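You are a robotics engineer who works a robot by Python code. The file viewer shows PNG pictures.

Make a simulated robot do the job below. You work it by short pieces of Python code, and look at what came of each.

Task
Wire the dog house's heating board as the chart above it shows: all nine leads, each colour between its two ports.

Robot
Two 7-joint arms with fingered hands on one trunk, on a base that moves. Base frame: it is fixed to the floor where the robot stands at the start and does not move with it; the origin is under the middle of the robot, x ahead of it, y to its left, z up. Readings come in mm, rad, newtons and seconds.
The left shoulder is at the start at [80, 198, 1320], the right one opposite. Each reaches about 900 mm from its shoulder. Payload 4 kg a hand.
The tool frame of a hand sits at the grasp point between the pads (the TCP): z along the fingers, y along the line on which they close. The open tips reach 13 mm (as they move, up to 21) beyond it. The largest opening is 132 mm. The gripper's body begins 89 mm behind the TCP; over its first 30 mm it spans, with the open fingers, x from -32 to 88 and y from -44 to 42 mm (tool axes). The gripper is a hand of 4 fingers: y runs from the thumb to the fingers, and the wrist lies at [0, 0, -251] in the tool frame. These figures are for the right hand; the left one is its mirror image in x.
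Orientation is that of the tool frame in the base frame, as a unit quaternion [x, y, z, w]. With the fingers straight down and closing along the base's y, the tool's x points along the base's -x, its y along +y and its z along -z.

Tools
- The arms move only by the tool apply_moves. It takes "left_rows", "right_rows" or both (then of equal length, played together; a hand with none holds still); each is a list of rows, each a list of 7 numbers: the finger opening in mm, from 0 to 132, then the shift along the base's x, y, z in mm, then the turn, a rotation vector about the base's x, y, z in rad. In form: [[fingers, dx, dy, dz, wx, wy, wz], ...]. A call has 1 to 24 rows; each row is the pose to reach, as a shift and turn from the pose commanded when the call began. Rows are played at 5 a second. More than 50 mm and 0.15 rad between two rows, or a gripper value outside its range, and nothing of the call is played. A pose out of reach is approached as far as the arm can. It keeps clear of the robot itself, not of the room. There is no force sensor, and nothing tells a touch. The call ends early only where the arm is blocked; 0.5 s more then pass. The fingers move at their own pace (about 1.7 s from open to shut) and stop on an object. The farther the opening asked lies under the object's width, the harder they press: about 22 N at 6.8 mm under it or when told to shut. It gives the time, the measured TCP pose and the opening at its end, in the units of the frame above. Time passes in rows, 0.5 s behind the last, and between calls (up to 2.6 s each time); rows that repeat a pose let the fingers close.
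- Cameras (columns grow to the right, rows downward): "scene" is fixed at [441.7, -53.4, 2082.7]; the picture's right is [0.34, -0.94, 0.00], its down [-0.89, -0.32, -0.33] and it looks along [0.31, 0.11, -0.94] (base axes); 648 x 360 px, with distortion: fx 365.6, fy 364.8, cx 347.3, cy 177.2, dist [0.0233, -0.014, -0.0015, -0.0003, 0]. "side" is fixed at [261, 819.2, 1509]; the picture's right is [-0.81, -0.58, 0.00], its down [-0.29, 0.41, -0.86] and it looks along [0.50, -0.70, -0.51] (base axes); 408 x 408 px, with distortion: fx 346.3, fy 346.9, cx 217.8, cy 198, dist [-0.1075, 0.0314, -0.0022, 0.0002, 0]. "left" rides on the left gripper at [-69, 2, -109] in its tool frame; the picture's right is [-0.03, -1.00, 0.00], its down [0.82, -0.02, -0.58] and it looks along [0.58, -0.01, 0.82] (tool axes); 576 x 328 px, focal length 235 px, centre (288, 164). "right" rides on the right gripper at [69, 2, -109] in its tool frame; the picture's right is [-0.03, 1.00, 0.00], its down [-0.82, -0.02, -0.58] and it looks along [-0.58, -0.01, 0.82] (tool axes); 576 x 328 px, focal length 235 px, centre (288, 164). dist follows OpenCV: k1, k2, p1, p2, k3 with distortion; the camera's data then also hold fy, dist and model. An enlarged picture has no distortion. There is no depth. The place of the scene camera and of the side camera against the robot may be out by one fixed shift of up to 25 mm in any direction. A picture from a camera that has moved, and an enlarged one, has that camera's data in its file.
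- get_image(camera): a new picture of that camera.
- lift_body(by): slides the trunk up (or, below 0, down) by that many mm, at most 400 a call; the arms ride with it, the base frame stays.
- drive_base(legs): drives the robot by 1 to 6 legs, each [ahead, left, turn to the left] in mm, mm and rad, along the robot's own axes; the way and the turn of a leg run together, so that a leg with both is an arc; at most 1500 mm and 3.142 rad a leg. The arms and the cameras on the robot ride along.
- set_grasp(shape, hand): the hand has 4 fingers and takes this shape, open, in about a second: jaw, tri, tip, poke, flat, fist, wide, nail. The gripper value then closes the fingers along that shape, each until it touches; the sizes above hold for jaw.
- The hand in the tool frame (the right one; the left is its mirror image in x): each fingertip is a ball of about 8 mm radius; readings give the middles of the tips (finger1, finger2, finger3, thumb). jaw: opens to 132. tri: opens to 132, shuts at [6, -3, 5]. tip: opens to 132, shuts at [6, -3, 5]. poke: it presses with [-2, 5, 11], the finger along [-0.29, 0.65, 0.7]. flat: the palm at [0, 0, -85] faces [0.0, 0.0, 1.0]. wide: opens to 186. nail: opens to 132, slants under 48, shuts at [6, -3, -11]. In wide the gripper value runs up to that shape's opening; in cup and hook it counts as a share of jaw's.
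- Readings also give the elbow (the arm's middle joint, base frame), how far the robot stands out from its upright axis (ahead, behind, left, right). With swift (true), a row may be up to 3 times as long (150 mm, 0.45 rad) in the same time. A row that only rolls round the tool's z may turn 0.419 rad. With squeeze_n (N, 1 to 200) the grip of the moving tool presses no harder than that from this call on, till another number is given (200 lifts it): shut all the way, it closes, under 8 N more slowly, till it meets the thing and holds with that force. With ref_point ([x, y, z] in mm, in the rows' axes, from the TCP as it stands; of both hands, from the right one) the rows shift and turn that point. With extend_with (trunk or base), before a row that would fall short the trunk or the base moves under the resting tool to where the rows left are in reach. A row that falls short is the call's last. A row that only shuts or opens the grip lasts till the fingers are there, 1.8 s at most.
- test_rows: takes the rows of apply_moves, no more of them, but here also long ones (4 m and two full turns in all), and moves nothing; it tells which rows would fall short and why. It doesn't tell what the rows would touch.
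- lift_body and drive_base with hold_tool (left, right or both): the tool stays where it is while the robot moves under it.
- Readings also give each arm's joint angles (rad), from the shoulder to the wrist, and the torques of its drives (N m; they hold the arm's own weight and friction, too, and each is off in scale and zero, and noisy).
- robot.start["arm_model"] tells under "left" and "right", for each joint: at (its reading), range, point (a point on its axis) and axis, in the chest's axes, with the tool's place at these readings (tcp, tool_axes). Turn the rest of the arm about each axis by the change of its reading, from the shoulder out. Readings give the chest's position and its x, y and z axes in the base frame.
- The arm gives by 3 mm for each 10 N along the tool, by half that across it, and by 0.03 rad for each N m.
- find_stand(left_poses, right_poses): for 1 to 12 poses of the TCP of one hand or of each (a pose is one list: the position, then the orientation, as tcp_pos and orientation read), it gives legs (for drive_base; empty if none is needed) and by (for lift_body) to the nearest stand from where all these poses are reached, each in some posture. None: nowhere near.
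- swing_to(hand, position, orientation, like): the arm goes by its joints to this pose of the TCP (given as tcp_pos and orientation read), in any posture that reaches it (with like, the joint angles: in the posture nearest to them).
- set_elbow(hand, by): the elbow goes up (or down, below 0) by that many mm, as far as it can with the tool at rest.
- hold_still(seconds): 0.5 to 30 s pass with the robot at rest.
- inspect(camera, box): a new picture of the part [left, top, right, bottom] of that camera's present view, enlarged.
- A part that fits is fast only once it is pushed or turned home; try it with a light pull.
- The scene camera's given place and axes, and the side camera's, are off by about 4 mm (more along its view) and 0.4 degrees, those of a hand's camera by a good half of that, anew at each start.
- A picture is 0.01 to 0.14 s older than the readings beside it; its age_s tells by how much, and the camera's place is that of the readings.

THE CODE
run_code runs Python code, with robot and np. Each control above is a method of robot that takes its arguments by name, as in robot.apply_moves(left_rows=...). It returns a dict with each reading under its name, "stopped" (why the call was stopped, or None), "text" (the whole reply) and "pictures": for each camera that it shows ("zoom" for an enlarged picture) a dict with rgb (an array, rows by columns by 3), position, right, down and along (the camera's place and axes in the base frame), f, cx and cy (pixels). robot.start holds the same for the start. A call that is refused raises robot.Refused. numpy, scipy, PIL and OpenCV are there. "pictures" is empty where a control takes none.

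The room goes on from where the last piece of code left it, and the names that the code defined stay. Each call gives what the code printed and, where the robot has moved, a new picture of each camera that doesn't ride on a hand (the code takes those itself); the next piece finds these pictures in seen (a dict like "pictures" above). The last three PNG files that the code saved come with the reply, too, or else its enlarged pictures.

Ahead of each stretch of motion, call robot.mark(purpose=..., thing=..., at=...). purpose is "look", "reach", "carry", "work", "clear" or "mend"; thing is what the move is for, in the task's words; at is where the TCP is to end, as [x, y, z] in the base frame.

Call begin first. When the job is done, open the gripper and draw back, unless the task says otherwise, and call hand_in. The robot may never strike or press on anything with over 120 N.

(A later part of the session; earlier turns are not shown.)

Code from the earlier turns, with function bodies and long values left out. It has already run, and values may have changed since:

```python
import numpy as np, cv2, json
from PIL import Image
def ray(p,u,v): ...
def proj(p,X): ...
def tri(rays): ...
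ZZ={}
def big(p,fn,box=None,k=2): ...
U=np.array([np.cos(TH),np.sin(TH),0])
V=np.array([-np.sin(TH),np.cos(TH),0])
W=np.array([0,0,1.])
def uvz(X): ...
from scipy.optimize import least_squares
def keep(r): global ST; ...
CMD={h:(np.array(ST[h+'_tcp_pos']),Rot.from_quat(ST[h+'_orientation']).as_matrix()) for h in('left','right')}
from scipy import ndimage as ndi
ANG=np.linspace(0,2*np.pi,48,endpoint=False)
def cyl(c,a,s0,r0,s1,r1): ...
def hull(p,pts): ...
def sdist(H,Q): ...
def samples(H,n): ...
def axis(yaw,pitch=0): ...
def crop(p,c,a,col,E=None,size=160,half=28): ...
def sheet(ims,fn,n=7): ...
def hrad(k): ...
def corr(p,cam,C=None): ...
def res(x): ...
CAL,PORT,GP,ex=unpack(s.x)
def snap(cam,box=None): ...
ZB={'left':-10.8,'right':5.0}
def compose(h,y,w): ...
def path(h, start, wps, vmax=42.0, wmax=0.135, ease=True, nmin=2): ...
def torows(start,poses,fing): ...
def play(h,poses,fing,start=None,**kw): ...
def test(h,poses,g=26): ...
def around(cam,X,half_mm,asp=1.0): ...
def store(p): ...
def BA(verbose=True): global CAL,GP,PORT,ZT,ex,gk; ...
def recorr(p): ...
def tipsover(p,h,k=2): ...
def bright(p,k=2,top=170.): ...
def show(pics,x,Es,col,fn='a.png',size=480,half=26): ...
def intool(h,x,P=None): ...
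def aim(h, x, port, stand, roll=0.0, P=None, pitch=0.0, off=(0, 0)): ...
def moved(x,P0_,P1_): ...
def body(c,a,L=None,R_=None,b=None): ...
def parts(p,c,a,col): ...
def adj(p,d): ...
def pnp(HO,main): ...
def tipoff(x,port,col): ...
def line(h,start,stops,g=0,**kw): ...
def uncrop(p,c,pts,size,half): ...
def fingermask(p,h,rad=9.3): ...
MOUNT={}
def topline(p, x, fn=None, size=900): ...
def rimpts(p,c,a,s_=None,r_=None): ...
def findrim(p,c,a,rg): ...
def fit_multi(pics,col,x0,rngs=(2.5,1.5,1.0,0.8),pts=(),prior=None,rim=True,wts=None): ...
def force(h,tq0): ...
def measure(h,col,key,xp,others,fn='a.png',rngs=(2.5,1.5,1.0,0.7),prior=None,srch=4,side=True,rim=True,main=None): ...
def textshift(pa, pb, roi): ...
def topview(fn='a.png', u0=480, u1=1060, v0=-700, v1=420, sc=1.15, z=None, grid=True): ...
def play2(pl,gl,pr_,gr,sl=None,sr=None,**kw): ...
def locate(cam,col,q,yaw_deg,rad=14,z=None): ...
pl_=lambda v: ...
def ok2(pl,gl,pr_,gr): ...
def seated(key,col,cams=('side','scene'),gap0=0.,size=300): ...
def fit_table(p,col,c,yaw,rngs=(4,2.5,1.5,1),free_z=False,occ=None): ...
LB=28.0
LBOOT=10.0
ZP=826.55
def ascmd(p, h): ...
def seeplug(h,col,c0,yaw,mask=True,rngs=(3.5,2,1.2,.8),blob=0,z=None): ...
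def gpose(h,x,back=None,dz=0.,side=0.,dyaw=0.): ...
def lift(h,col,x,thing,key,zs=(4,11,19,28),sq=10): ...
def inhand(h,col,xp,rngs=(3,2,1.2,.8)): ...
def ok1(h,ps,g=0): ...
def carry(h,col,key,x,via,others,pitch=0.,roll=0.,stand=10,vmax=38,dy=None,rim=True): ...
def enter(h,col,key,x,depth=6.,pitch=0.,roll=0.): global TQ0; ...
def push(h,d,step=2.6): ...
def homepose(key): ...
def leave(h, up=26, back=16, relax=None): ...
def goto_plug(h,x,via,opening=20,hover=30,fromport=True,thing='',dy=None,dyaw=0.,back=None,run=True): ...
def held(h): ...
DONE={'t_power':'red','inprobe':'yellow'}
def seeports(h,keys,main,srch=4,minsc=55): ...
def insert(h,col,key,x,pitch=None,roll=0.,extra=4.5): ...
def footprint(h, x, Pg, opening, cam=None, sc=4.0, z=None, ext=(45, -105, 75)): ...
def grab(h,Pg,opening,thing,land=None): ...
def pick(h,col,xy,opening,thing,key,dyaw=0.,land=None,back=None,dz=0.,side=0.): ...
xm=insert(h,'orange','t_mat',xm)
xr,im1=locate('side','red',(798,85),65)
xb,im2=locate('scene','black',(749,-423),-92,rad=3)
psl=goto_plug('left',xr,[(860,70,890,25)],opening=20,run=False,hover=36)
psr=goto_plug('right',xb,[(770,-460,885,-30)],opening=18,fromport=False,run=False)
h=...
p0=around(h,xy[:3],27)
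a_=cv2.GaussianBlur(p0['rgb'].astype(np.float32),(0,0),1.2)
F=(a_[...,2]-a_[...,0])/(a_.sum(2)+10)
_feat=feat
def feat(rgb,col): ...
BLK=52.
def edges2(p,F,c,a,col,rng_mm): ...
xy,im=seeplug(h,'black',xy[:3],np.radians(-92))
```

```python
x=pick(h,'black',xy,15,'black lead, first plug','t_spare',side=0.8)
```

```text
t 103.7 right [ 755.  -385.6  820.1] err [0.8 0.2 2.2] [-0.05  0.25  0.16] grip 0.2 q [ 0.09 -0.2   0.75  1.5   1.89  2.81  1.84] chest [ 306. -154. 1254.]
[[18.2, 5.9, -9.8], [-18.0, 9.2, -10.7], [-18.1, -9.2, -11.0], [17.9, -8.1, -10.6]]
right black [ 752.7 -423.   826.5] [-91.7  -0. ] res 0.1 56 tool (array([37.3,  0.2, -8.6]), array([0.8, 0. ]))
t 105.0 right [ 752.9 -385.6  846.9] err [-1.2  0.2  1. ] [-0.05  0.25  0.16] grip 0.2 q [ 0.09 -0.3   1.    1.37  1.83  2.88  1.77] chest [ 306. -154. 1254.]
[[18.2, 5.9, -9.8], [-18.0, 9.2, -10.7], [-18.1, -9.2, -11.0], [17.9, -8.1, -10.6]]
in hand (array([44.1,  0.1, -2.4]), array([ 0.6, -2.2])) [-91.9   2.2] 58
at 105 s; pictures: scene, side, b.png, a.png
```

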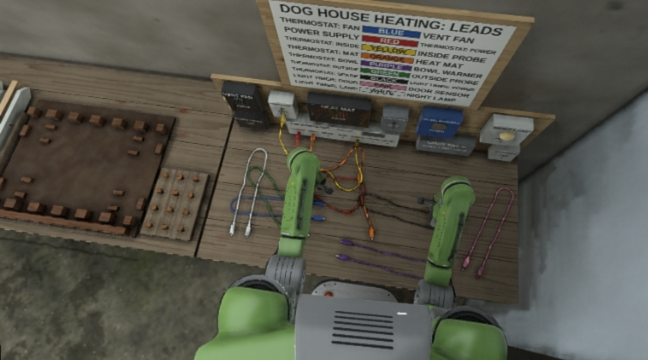

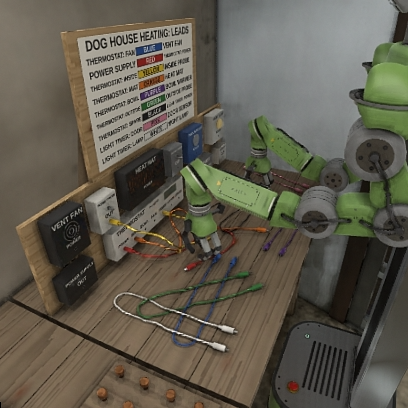

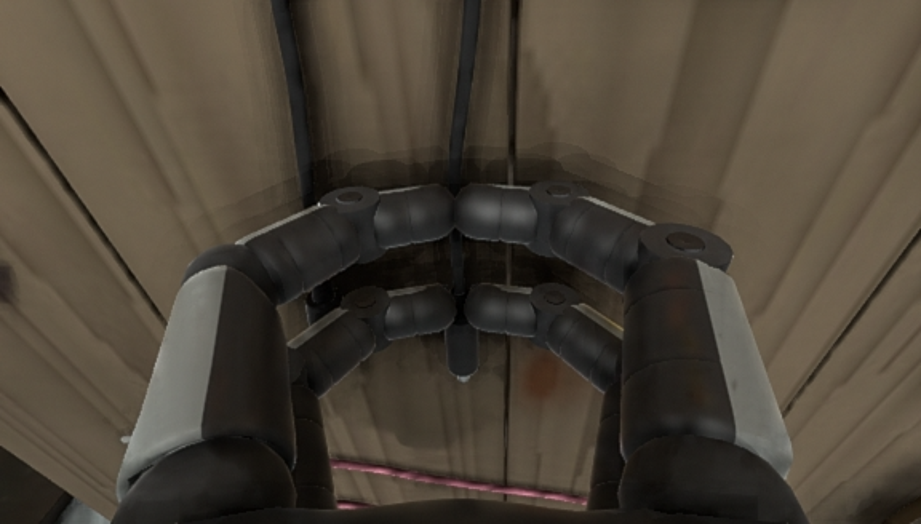

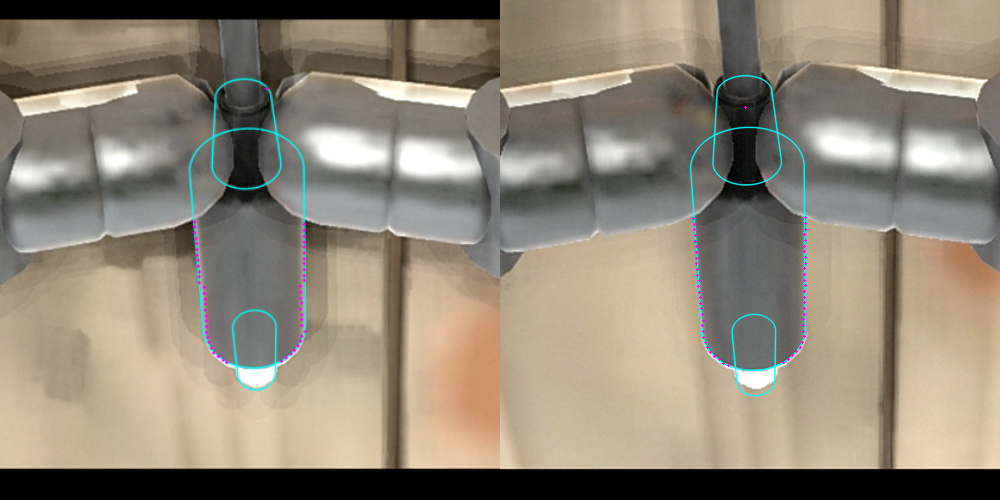

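```python
def edgebias(p,col,x):
    E,k=edges2(p,feat(p['rgb'],col),x[:3],axis(x[3]),col,0.8);E0=E[E[:,2]==0,:2]
    f=lambda y:sdist(hull(p,body(np.r_[y[:2],ZP],axis(y[2]),y[3],y[4],0.5)),E0)/k
    s=least_squares(f,np.r_[x[:2],x[3],28,6.48],loss='soft_l1',f_scale=.1);return s.x[3:]
p0['mask']=np.zeros(p0['rgb'].shape[:2],bool)
xx,e,E=fit_table(p0,'black',xy[:3],xy[3],rngs=(2,1,.8));print(uvz(xx[:3]),edgebias(p0,'black',xx))
q0=around(h,x[:3],20)
Image.fromarray(np.hstack([cv2.resize(bright(q0,1,110.)[:,140:440],None,fx=2.5,fy=2.5,interpolation=cv2.INTER_CUBIC),cv2.resize(crop(dict(p0,rgb=bright(p0,1,110.)),xx[:3],axis(xx[3]),'black',E,820,20)[:,100:720],(620,820))])).save('a.png')
Image.fromarray(bright(around('side',x[:3],30),2,120.)).save('b.png')
```

```text
[ 749.66617356 -424.97336244  826.54695789] [27.47309899  6.50232206]
at 105 s; pictures: a.png, b.png
```

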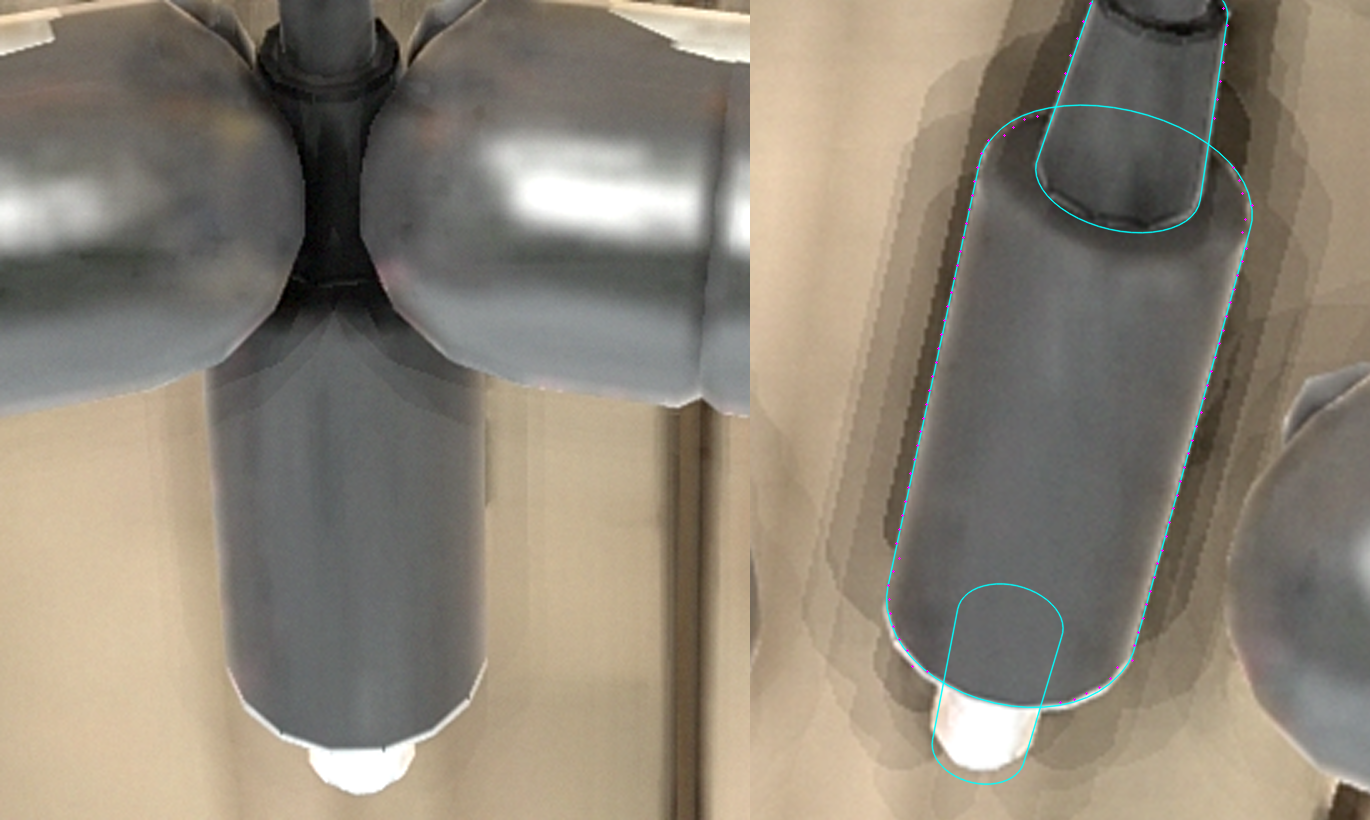

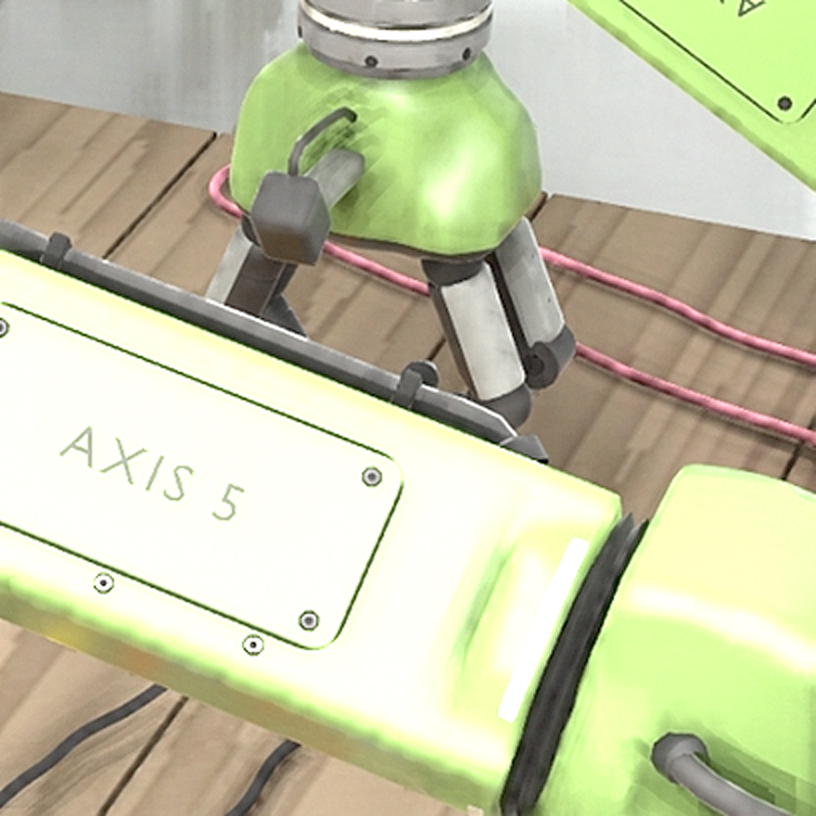

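```python
def manual(p,col,x0,Eb,rim,prior=None):
    k=p['f']/((x0[:3]-p['position'])@p['along'])
    def f(y):
        a=axis(y[3],y[4]);r=list(sdist(parts(p,y[:3],a,col)[0],Eb)/k)
        q=proj(p,rimpts(p,y[:3],a)[2])[0];t=proj(p,y[:3])[0]-q;t/=np.linalg.norm(t);r.append(((q-rim)@t)/k)
        return np.r_[r,prior(y) if prior else []]
    s=least_squares(f,x0,x_scale=[1,1,1,.05,.05]);print(np.abs(s.fun).max().round(2));return s.x
cv_=lambda L:(np.array(L,float)+.5)/2.5-.5+[140,0]
qq=ascmd(q0,h)
x=manual(qq,'black',x,cv_([(206,400),(214,520),(226,655),(485,400),(486,520),(486,655),(245,705),(290,738),(355,750),(425,738),(470,700)]),cv_([(328,99)])[0])
print(intool(h,x,CMD[h]));show([qq],x,[None],'black',size=700)
```

```text
0.14
(array([39.9,  0.2, -6.2]), array([ 0.8, -0.5]))
at 105 s; pictures: a.png
```

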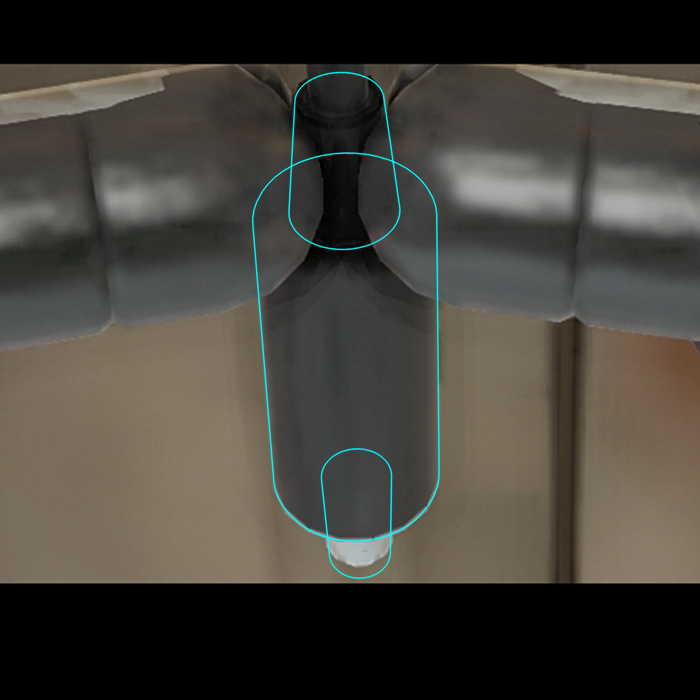

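```python
X,e=tri([ray(corr(ZZ['s2'],'scene'),531,194),ray(corr(ZZ['d3'],'side'),100,190)]);print('rod tip',uvz(X-PORT['outprobe']).round(1),e)
def axial_prior(h,p,x,sig=0.35):
    ax=lambda p_:np.stack([p_['right'],p_['down'],p_['along']],1)@MOUNT[h].T[:,0]
    ref=(x[:3]-p['position'])@ax(p)
    return lambda p_:(lambda y:[((y[:3]-p_['position'])@ax(p_)-ref)/sig*0.5])
AXP=None
def measure(h,col,key,xp,others,fn='a.png',rngs=(2.5,1.5,1.0,0.7),srch=4,side=True,rim=True):
    dcam,HO=seeports(h,others,key,srch=srch)
    q=around(h,xp[:3]-U*1,27);m=fingermask(q,h);qc=adj(q,dcam);qc['mask']=m
    prior=AXP(qc) if AXP else None
    x,Es=fit_multi([qc],col,xp,rngs=rngs,prior=prior,rim=rim)
    print('plug',uvz(x[:3]).round(1),np.degrees(x[3:]).round(1),'tool',intool(h,x,CMD[h]),'tip',tipoff(x,PORT[key],col))
    q2=around('side',x[:3],25);q2['mask']=fingermask(q2,h,8.3);Es=Es+[None]
    if side and col not in('black','white'):
        x2,Es2=fit_multi([qc,q2],col,x,rngs=(1.5,1,.7),prior=prior,rim=rim)
        if len(Es2[1])>7:
            x,Es=x2,Es2;print('both',uvz(x[:3]).round(1),np.degrees(x[3:]).round(1),'tool',intool(h,x,CMD[h]),'tip',tipoff(x,PORT[key],col),len(Es2[1]))
    ims=[]
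    for p_,E in zip((qc,q2),Es):
        pb=dict(p_,rgb=bright(p_,1,200. if col!='black' else 130.))
        H=proj(p_,PORT[key]+hrad(key)*(np.outer(np.cos(ANG),V)+np.outer(np.sin(ANG),W)));cv2.polylines(pb['rgb'],[np.int32(H*16)],True,(255,255,0),1,cv2.LINE_AA,4)
        ims.append(crop(pb,x[:3],axis(x[3],x[4]),col,E,600,36 if p_ is q2 else 29))
    sheet(ims,fn);global QC;QC=qc
    return x,qc,dcam
AXP=axial_prior(h,qq,x)
xm=carry(h,'black','t_spare',x,[(800,-320,875,-65)],['t_spare'],pitch=np.radians(1.5),roll=np.radians(-12))
big(snap(h),'b.png',k=1.6)
```

```text
rod tip [-18.   -0.8  40.8] [np.float64(0.7776154109891282), np.float64(0.7776154109892577)]
t 109.2 right [ 911.3 -190.8  857.5] err [-2.4  0.1 -0.1] [ 0.24  0.07 -0.04] grip 0.2 q [-0.39  0.57  0.59  0.62  2.08  2.33  1.06] chest [ 306. -153. 1253.]
[[18.2, 5.9, -9.8], [-18.0, 9.2, -10.7], [-18.1, -9.2, -11.0], [18.3, -6.6, -10.7]]
  t_fan 180 [-1.4  0.6];  t_outside 140 [-0.8  0.2];  t_spare 98 [0.1 0.6];  l_lamp 109 [2.1 0.3];  l_door 87 [2.7 0.3]; cam [-1.3  0.4  0.5] [-0.07  0.04 -0.03] 1.5
plug [ 950.9 -191.   864.6] [1.5 5.3] tool (array([37.3, -0.9, -6.2]), array([ 1.4, -4.5])) tip [-12.74  -0.28   1.42]
at 109 s; pictures: scene, side, a.png, b.png
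```

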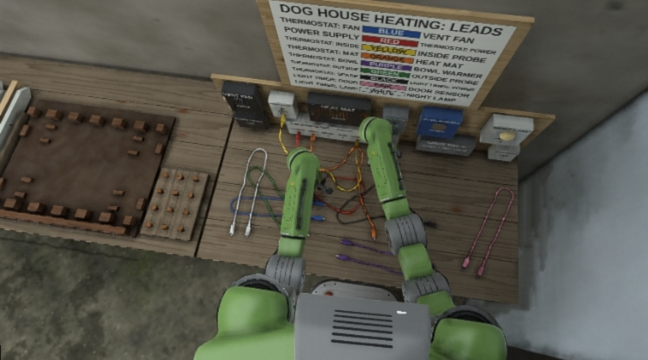

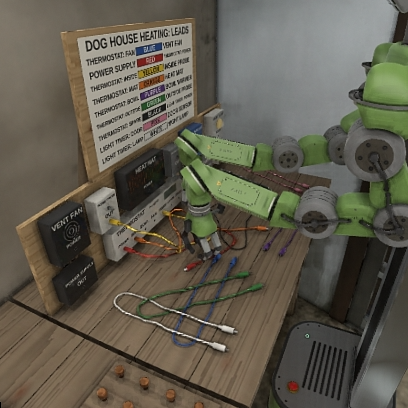

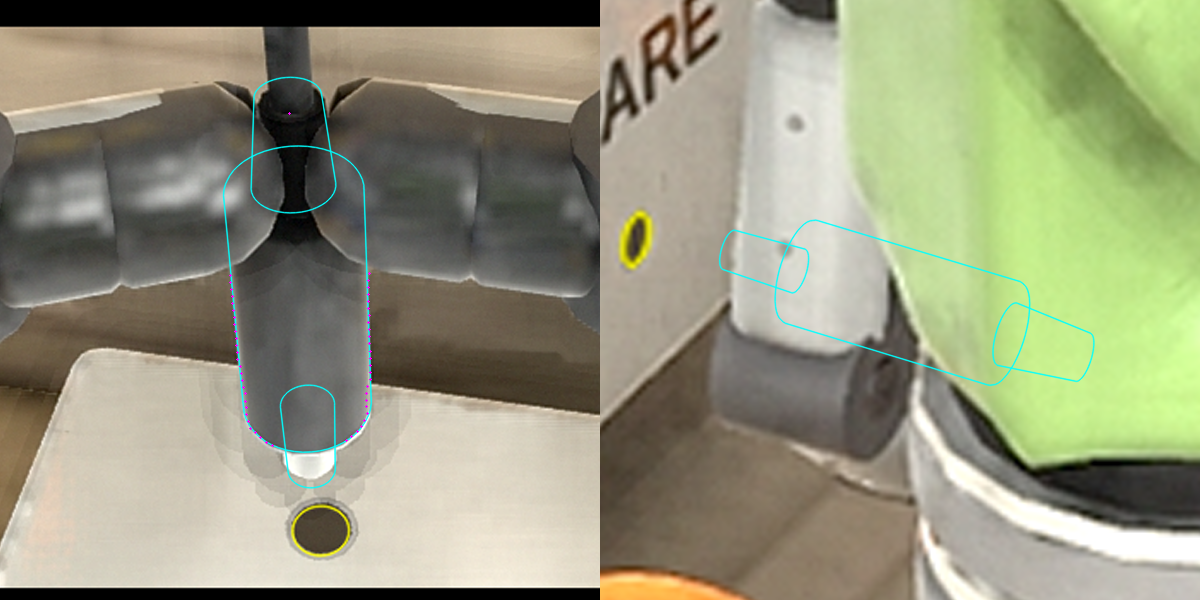

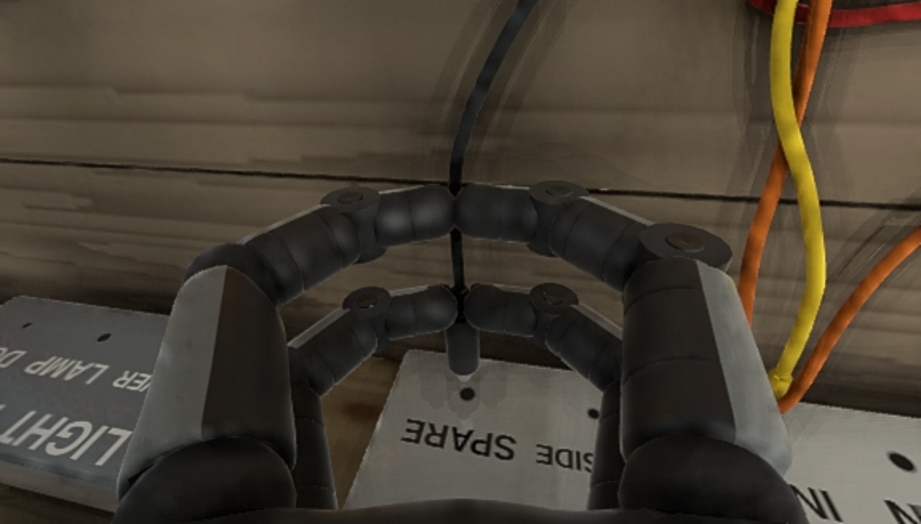

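```python
def warp_to(src,ref):
    s=src['f']/ref['f'];M=np.array([[s,0,src['cx']-s*ref['cx']],[0,s,src['cy']-s*ref['cy']]])
    return cv2.warpAffine(src['rgb'],M,ref['rgb'].shape[1::-1],flags=cv2.INTER_CUBIC|cv2.WARP_INVERSE_MAP)
def incam(p,x):
    M=np.stack([p['right'],p['down'],p['along']],1);return M.T@(x[:3]-p['position']),M.T@axis(x[3],x[4])
def fromcam(p,ca):
    M=np.stack([p['right'],p['down'],p['along']],1);a=uvz(M@ca[1]);return np.r_[p['position']+M@ca[0],np.arctan2(a[1],a[0]),np.arcsin(a[2])]
q1=around(h,xm[:3],20)
A=bright(q0,1,110.)[:,190:390];B=bright(dict(rgb=warp_to(q1,q0)),1,110.)[:,190:390]
Image.fromarray(cv2.resize(np.hstack([A,B]),None,fx=2.5,fy=2.5,interpolation=cv2.INTER_CUBIC)).save('a.png')
xs=fromcam(QC,incam(qq,x));print(np.degrees(xs[3:]),tipoff(xs,PORT['t_spare'],'black'))
```

```text
[-0.25473378  1.44048358] [-12.62  -0.94   0.49]
at 109 s; pictures: a.png
```

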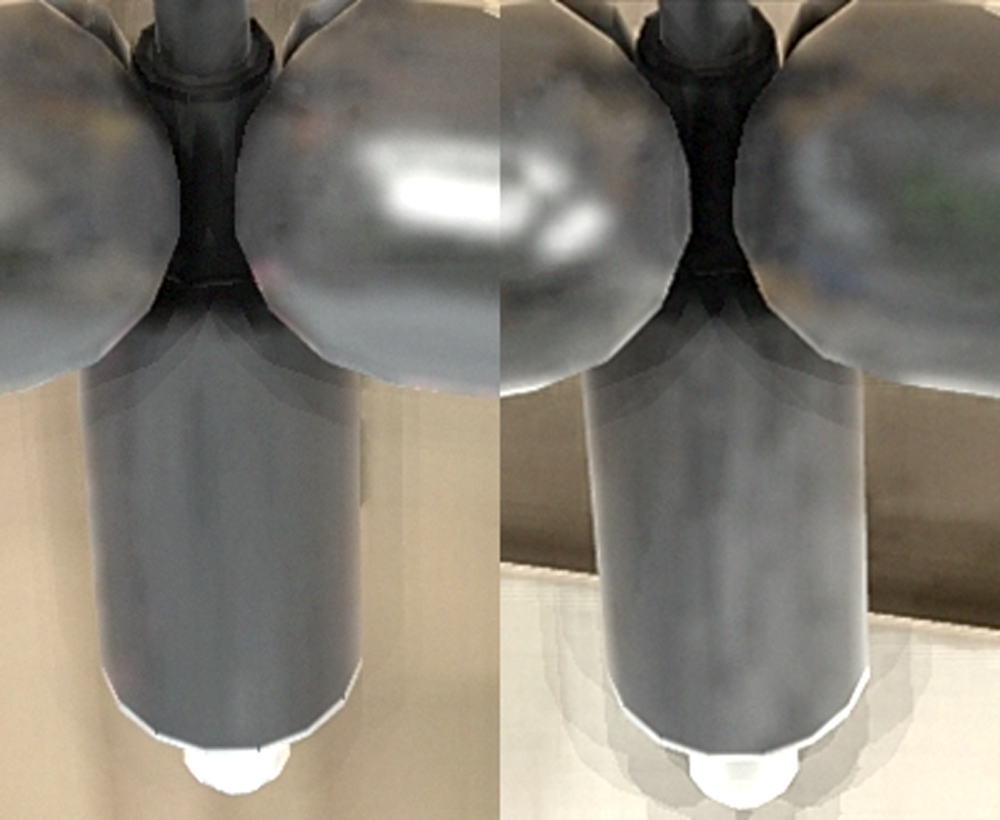

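```python
ref=dict(QC,f=q0['f'],cx=q0['cx'],cy=q0['cy'])
cv2_=lambda L:(np.array(L,float)-[500,0]+.5)/2.5-.5+[190,0]
xm=manual(ref,'black',xs,cv2_([(584,400),(594,520),(606,655),(862,400),(865,520),(868,655),(622,710),(665,742),(740,755),(810,740),(850,708)]),cv2_([(705,87)])[0],prior=AXP(QC))
print(np.degrees(xm[3:]),intool(h,xm,CMD[h]),tipoff(xm,PORT['t_spare'],'black'))
xm=insert(h,'black','t_spare',xm,pitch=np.radians(2.0))
topview('b.png')
```

```text
0.15
[0.57045878 3.06887247] (array([37.3, -0.8, -6.8]), array([ 1. , -2.2])) [-12.64  -0.44   1.17]
t 110.6 right [ 927.6 -190.5  858.1] err [-1.6 -1.   0.4] [0.04 0.12 0.23] grip 0.2 q [-0.38  0.7   0.48  0.56  2.12  2.27  1.11] chest [ 306. -153. 1253.]
[[18.2, 5.9, -9.8], [-18.0, 9.2, -10.7], [-18.1, -9.2, -11.0], [18.3, -6.6, -10.7]] force [ 1.6 -0.4  0.8]
t 111.9 right [ 936.7 -190.1  855.8] err [-3.3 -0.4 -1.9] [0.05 0.23 0.21] grip 0.2 q [-0.37  0.78  0.4   0.53  2.15  2.22  1.14] chest [ 305. -153. 1253.]
[[18.2, 5.9, -9.8], [-18.0, 9.2, -10.7], [-18.1, -9.2, -11.0], [18.3, -6.6, -10.7]] force [ 6.8 -1.8  3.8]
  l_lamp 91 [2.2 0.6]; cam [-0.5 -0.3  0.1] [-0.03  0.02 -0.09] 0.1
plug [ 975.5 -191.5  862.4] [ 9.2 42.1] tool (array([35.6, -1.8, -4.4]), array([ -0.2, -43.2])) tip [ 5.78  1.35 12.74]
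at 112 s; pictures: scene, side, a.png, b.png
```

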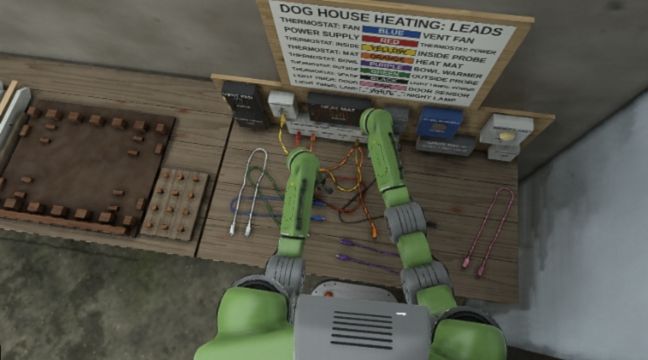

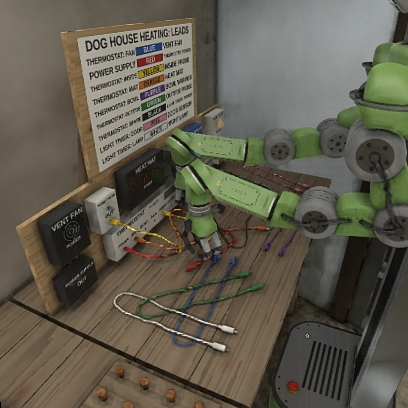

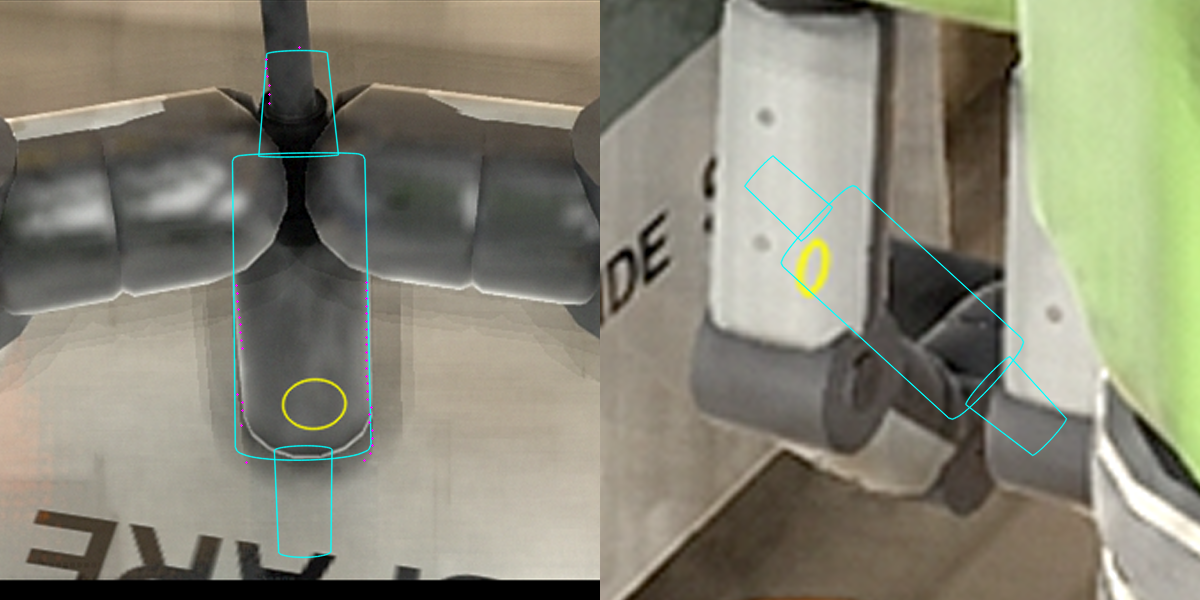

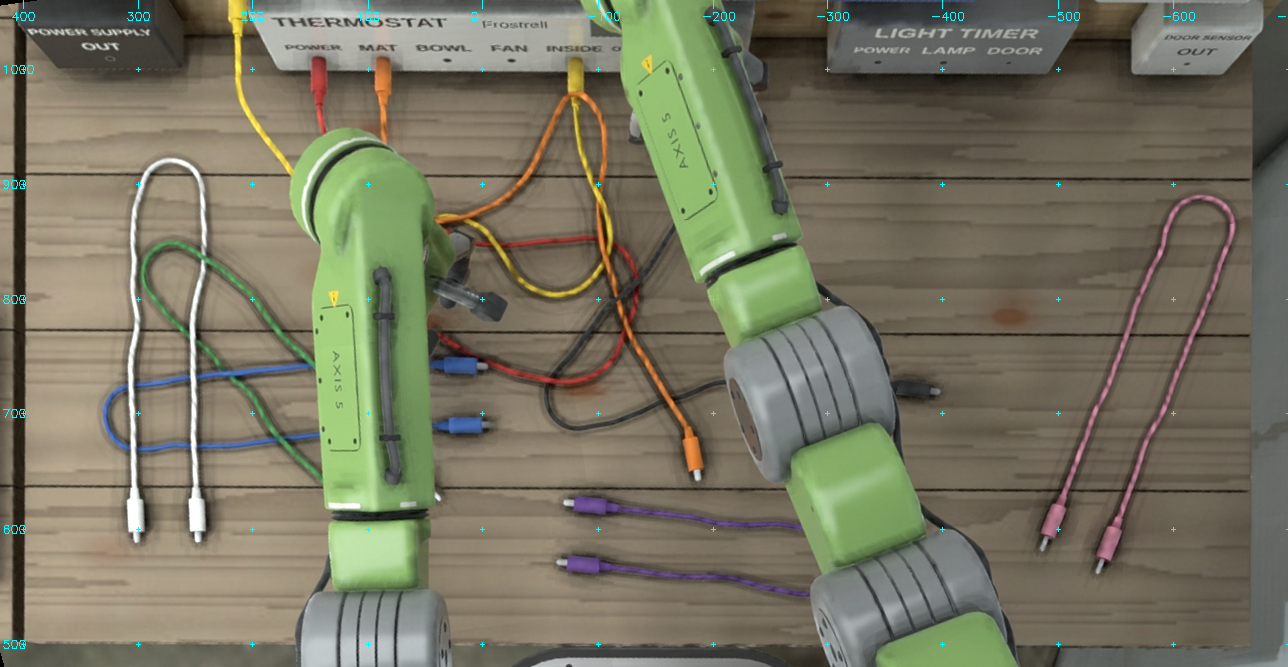

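```python
def press(h,d=2.5):
    box=[218,195,358,275];pa=snap(h,box);push(h,d);pb=snap(h,box);s=textshift(pa,pb,(150,175,430,270));print('panel moved mm',round(-s[1]/5.7/0.7,2),s);return pa,pb
pa,pb=press(h);sheet([bright(pa,1),bright(pb,1)],'a.png')
xb,im=locate('scene','black',(720,-372),-92,rad=3);sheet([im],'b.png')
```

```text
t 112.8 right [ 936.9 -189.8  856. ] err [-5.6 -0.2 -1.7] [0.05 0.23 0.21] grip 0.2 q [-0.37  0.78  0.39  0.52  2.16  2.21  1.14] chest [ 305. -153. 1253.]
[[18.2, 5.9, -9.8], [-18.0, 9.2, -10.7], [-18.1, -9.2, -11.0], [18.3, -6.6, -10.7]] force [10.9 -2.   1.1]
panel moved mm 0.0 (np.int64(-1), np.int64(0), np.float32(0.99534315))
scene black [ 721.4 -373.5  826.4] -97.2 rms 0.27 95
at 113 s; pictures: scene, side, a.png, b.png
```

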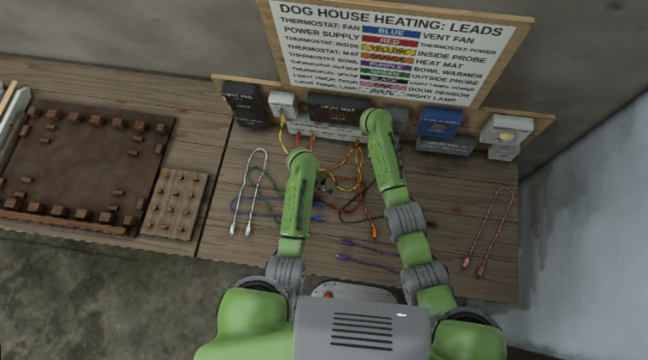

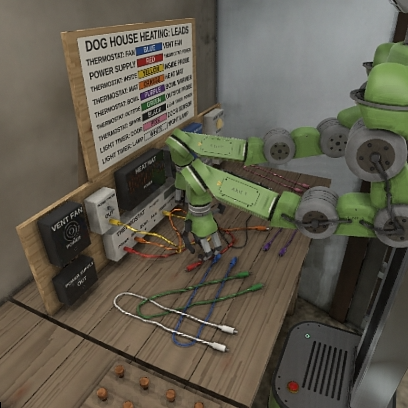

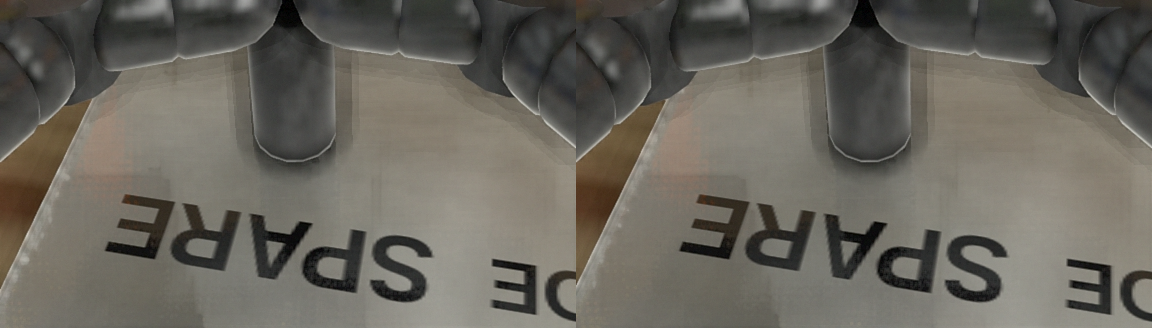

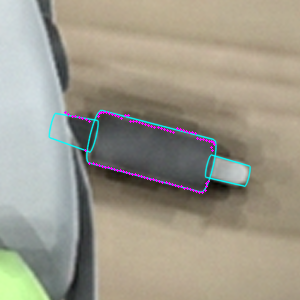

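```python
DONE['t_spare']='black';AXP=None
ok=goto_plug(h,xb,[(840,-250,885,-40)],opening=20,thing='black lead, second plug')
if ok:
    xy,im=seeplug(h,'black',xb[:3],xb[3]);sheet([im,cv2.resize(footprint(h,xy,gpose(h,xy),20),(420,420))],'a.png');sheet(seated('t_spare','black',size=420),'b.png')
```

```text
t 116.8 right [ 726.1 -336.2  848.6] err [-0.  -0.5  0.7] [ 0.32 -0.05  0.09] grip 19.6 q [-0.04 -0.45  1.09  1.43  1.83  2.88  1.99] chest [ 306. -154. 1253.]
right black [ 723.2 -371.2  826.5] [-97.4  -0.1] res 0.04 99 tool (array([35.5,  1.6, 21.4]), array([-0.2,  0.1]))
t_spare black [('side', np.float64(-0.4), [-1.2, 0.3], 94), ('scene', np.float64(-0.3), [-1.6, -0.4], 107)]
at 117 s; pictures: scene, side, a.png, b.png
```

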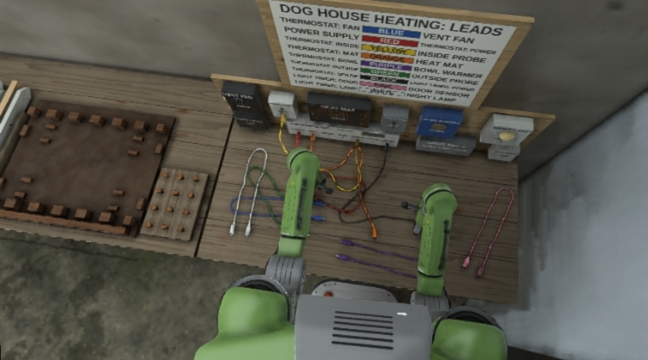

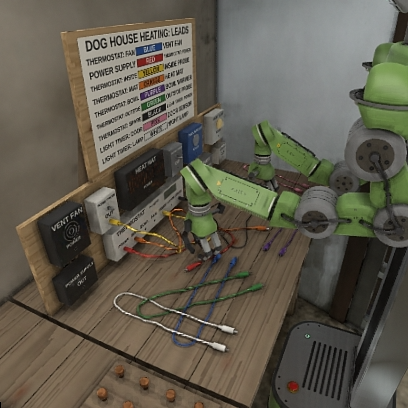

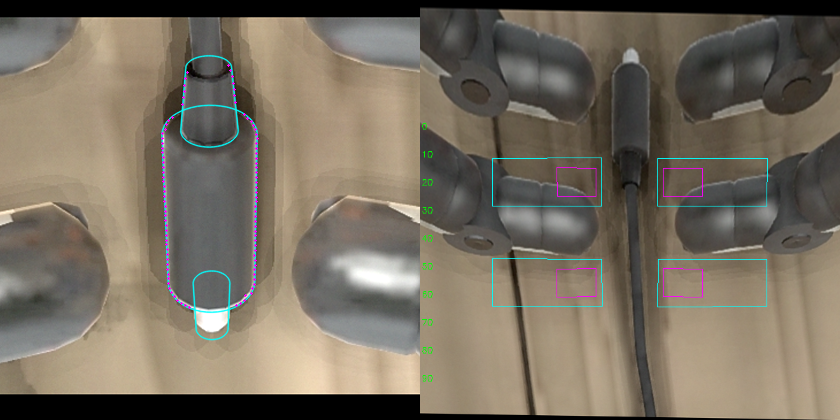

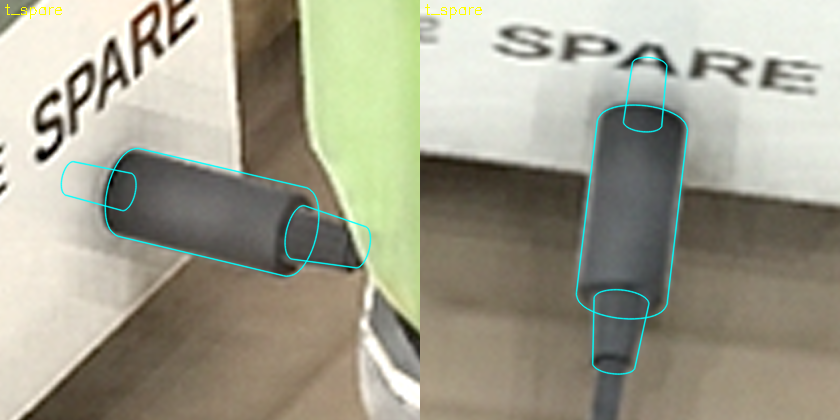

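```python
x=pick(h,'black',xy,18,'black lead, second plug','l_power',dyaw=3,back=19.5,dz=-0.8)
def closeup(h,x,fn='a.png',top=110.):
    global CU
    q=around(h,x[:3],21);CU=q;im=cv2.resize(bright(q,1,top)[:,188:388],None,fx=2.5,fy=2.5,interpolation=cv2.INTER_CUBIC)
    Image.fromarray(im).save(fn);return q
cu=lambda L:(np.array(L,float)+.5)/2.5-.5+[188,0]
if x is not None:closeup(h,fromcam(ascmd(snap(h),h),incam(qq,fromcam(qq,incam(ref,xs)))),'c.png')
```

```text
t 119.5 right [ 726.8 -335.5  818.5] err [-0.4 -1.6  1.4] [ 0.21  0.3  -0.08] grip 0.1 q [-0.05 -0.36  0.86  1.52  1.93  2.77  2.06] chest [ 306. -154. 1253.]
[[18.9, 5.7, -10.7], [-18.0, 9.0, -12.4], [-17.9, -9.5, -10.9], [18.8, -7.8, -9.7]]
right black [ 724.1 -371.7  826.5] [-95.  -0.] res 0.09 56 tool (array([37.8, -0.1, -9.4]), array([-0.6,  0. ]))
t 120.9 right [ 725.5 -335.1  847.1] err [-1.6 -1.1  2. ] [ 0.21  0.3  -0.08] grip 0.1 q [-0.05 -0.44  1.06  1.43  1.83  2.88  1.96] chest [ 306. -154. 1253.]
[[18.9, 5.7, -10.7], [-18.4, 7.9, -11.1], [-17.9, -9.5, -10.9], [18.8, -7.8, -9.7]]
in hand (array([43.2, -0.6, -3.1]), array([ 0.2, -4.2])) [-94.3   4.2] 56
at 121 s; pictures: scene, side, b.png, a.png, c.png
```

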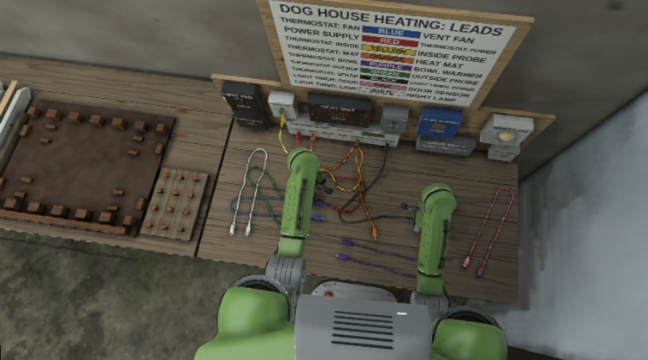

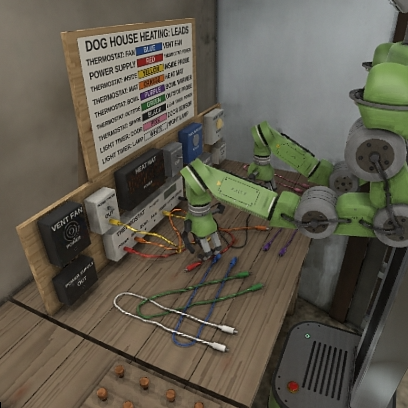

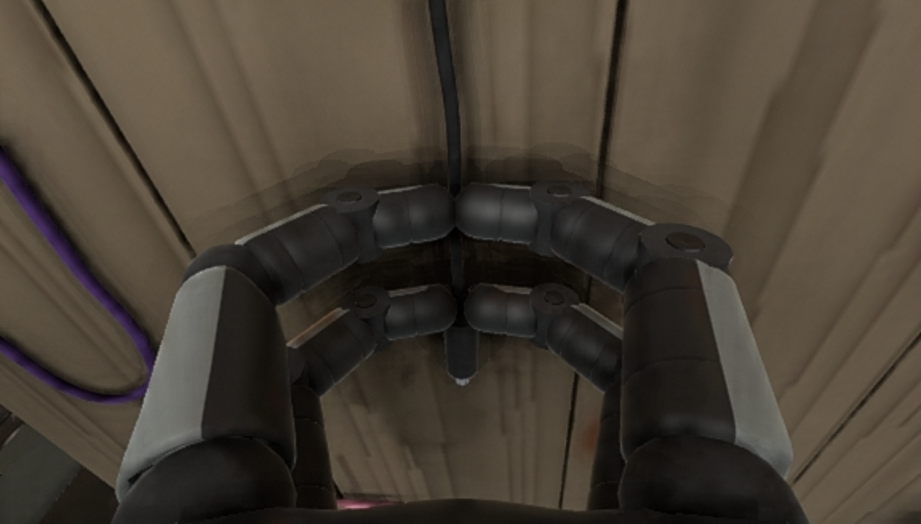

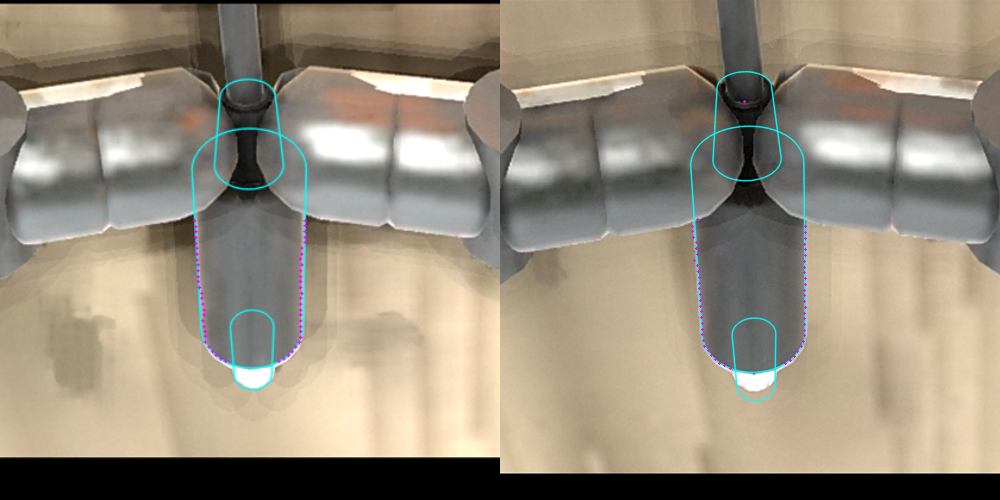

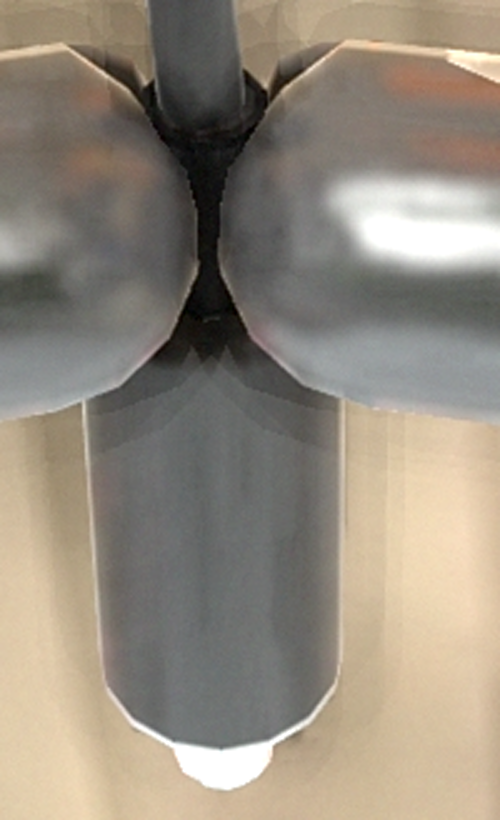

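```python
qq2=ascmd(CU,h);cu0=CU
x=manual(qq2,'black',x,cu([(82,410),(91,540),(101,670),(345,410),(344,540),(342,665),(130,722),(165,742),(220,750),(270,742),(312,718)]),cu([(205,146)])[0])
print(intool(h,x,CMD[h]));AXP=axial_prior(h,qq2,x);ca=incam(qq2,x)
xm=carry(h,'black','l_power',x,[(790,-345,862,-55)],['l_power'],pitch=np.radians(1.5),rim=False)
xs=fromcam(QC,ca);print(np.degrees(xs[3:]),tipoff(xs,PORT['l_power'],'black'))
q1=around(h,xs[:3],21)
A=bright(cu0,1,110.)[:,188:388];B=bright(dict(rgb=warp_to(q1,cu0)),1,110.)[:,188:388]
Image.fromarray(cv2.resize(np.hstack([A,B]),None,fx=2.5,fy=2.5,interpolation=cv2.INTER_CUBIC)).save('b.png')
```

```text
0.11
(array([38.7, -0.4, -7.7]), array([-0.3,  0.2]))
t 124.8 right [ 913.  -336.8  855.6] err [-1.4 -1.3 -0. ] [-0.05  0.02 -0.07] grip 0.1 q [-0.03  0.31  0.83  0.73  2.29  2.32  0.74] chest [ 305. -154. 1253.]
[[18.9, 5.7, -10.7], [-18.4, 7.9, -11.1], [-18.0, -7.6, -10.9], [18.8, -7.8, -9.7]]
  l_power 88 [-0.6  0.3];  l_lamp 106 [0.  0.4]; cam [-1.   0.5  0.5] [0.03 0.02 0.  ] 0.8
plug [ 950.6 -337.9  864.5] [0.3 7.8] tool (array([36.5, -2.5, -7.8]), array([ 0.3, -6.1])) tip [-12.4   -1.78   2.39]
[-0.0834542   1.48150886] [-12.27  -1.72   0.19]
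at 125 s; pictures: scene, side, a.png, b.png
```

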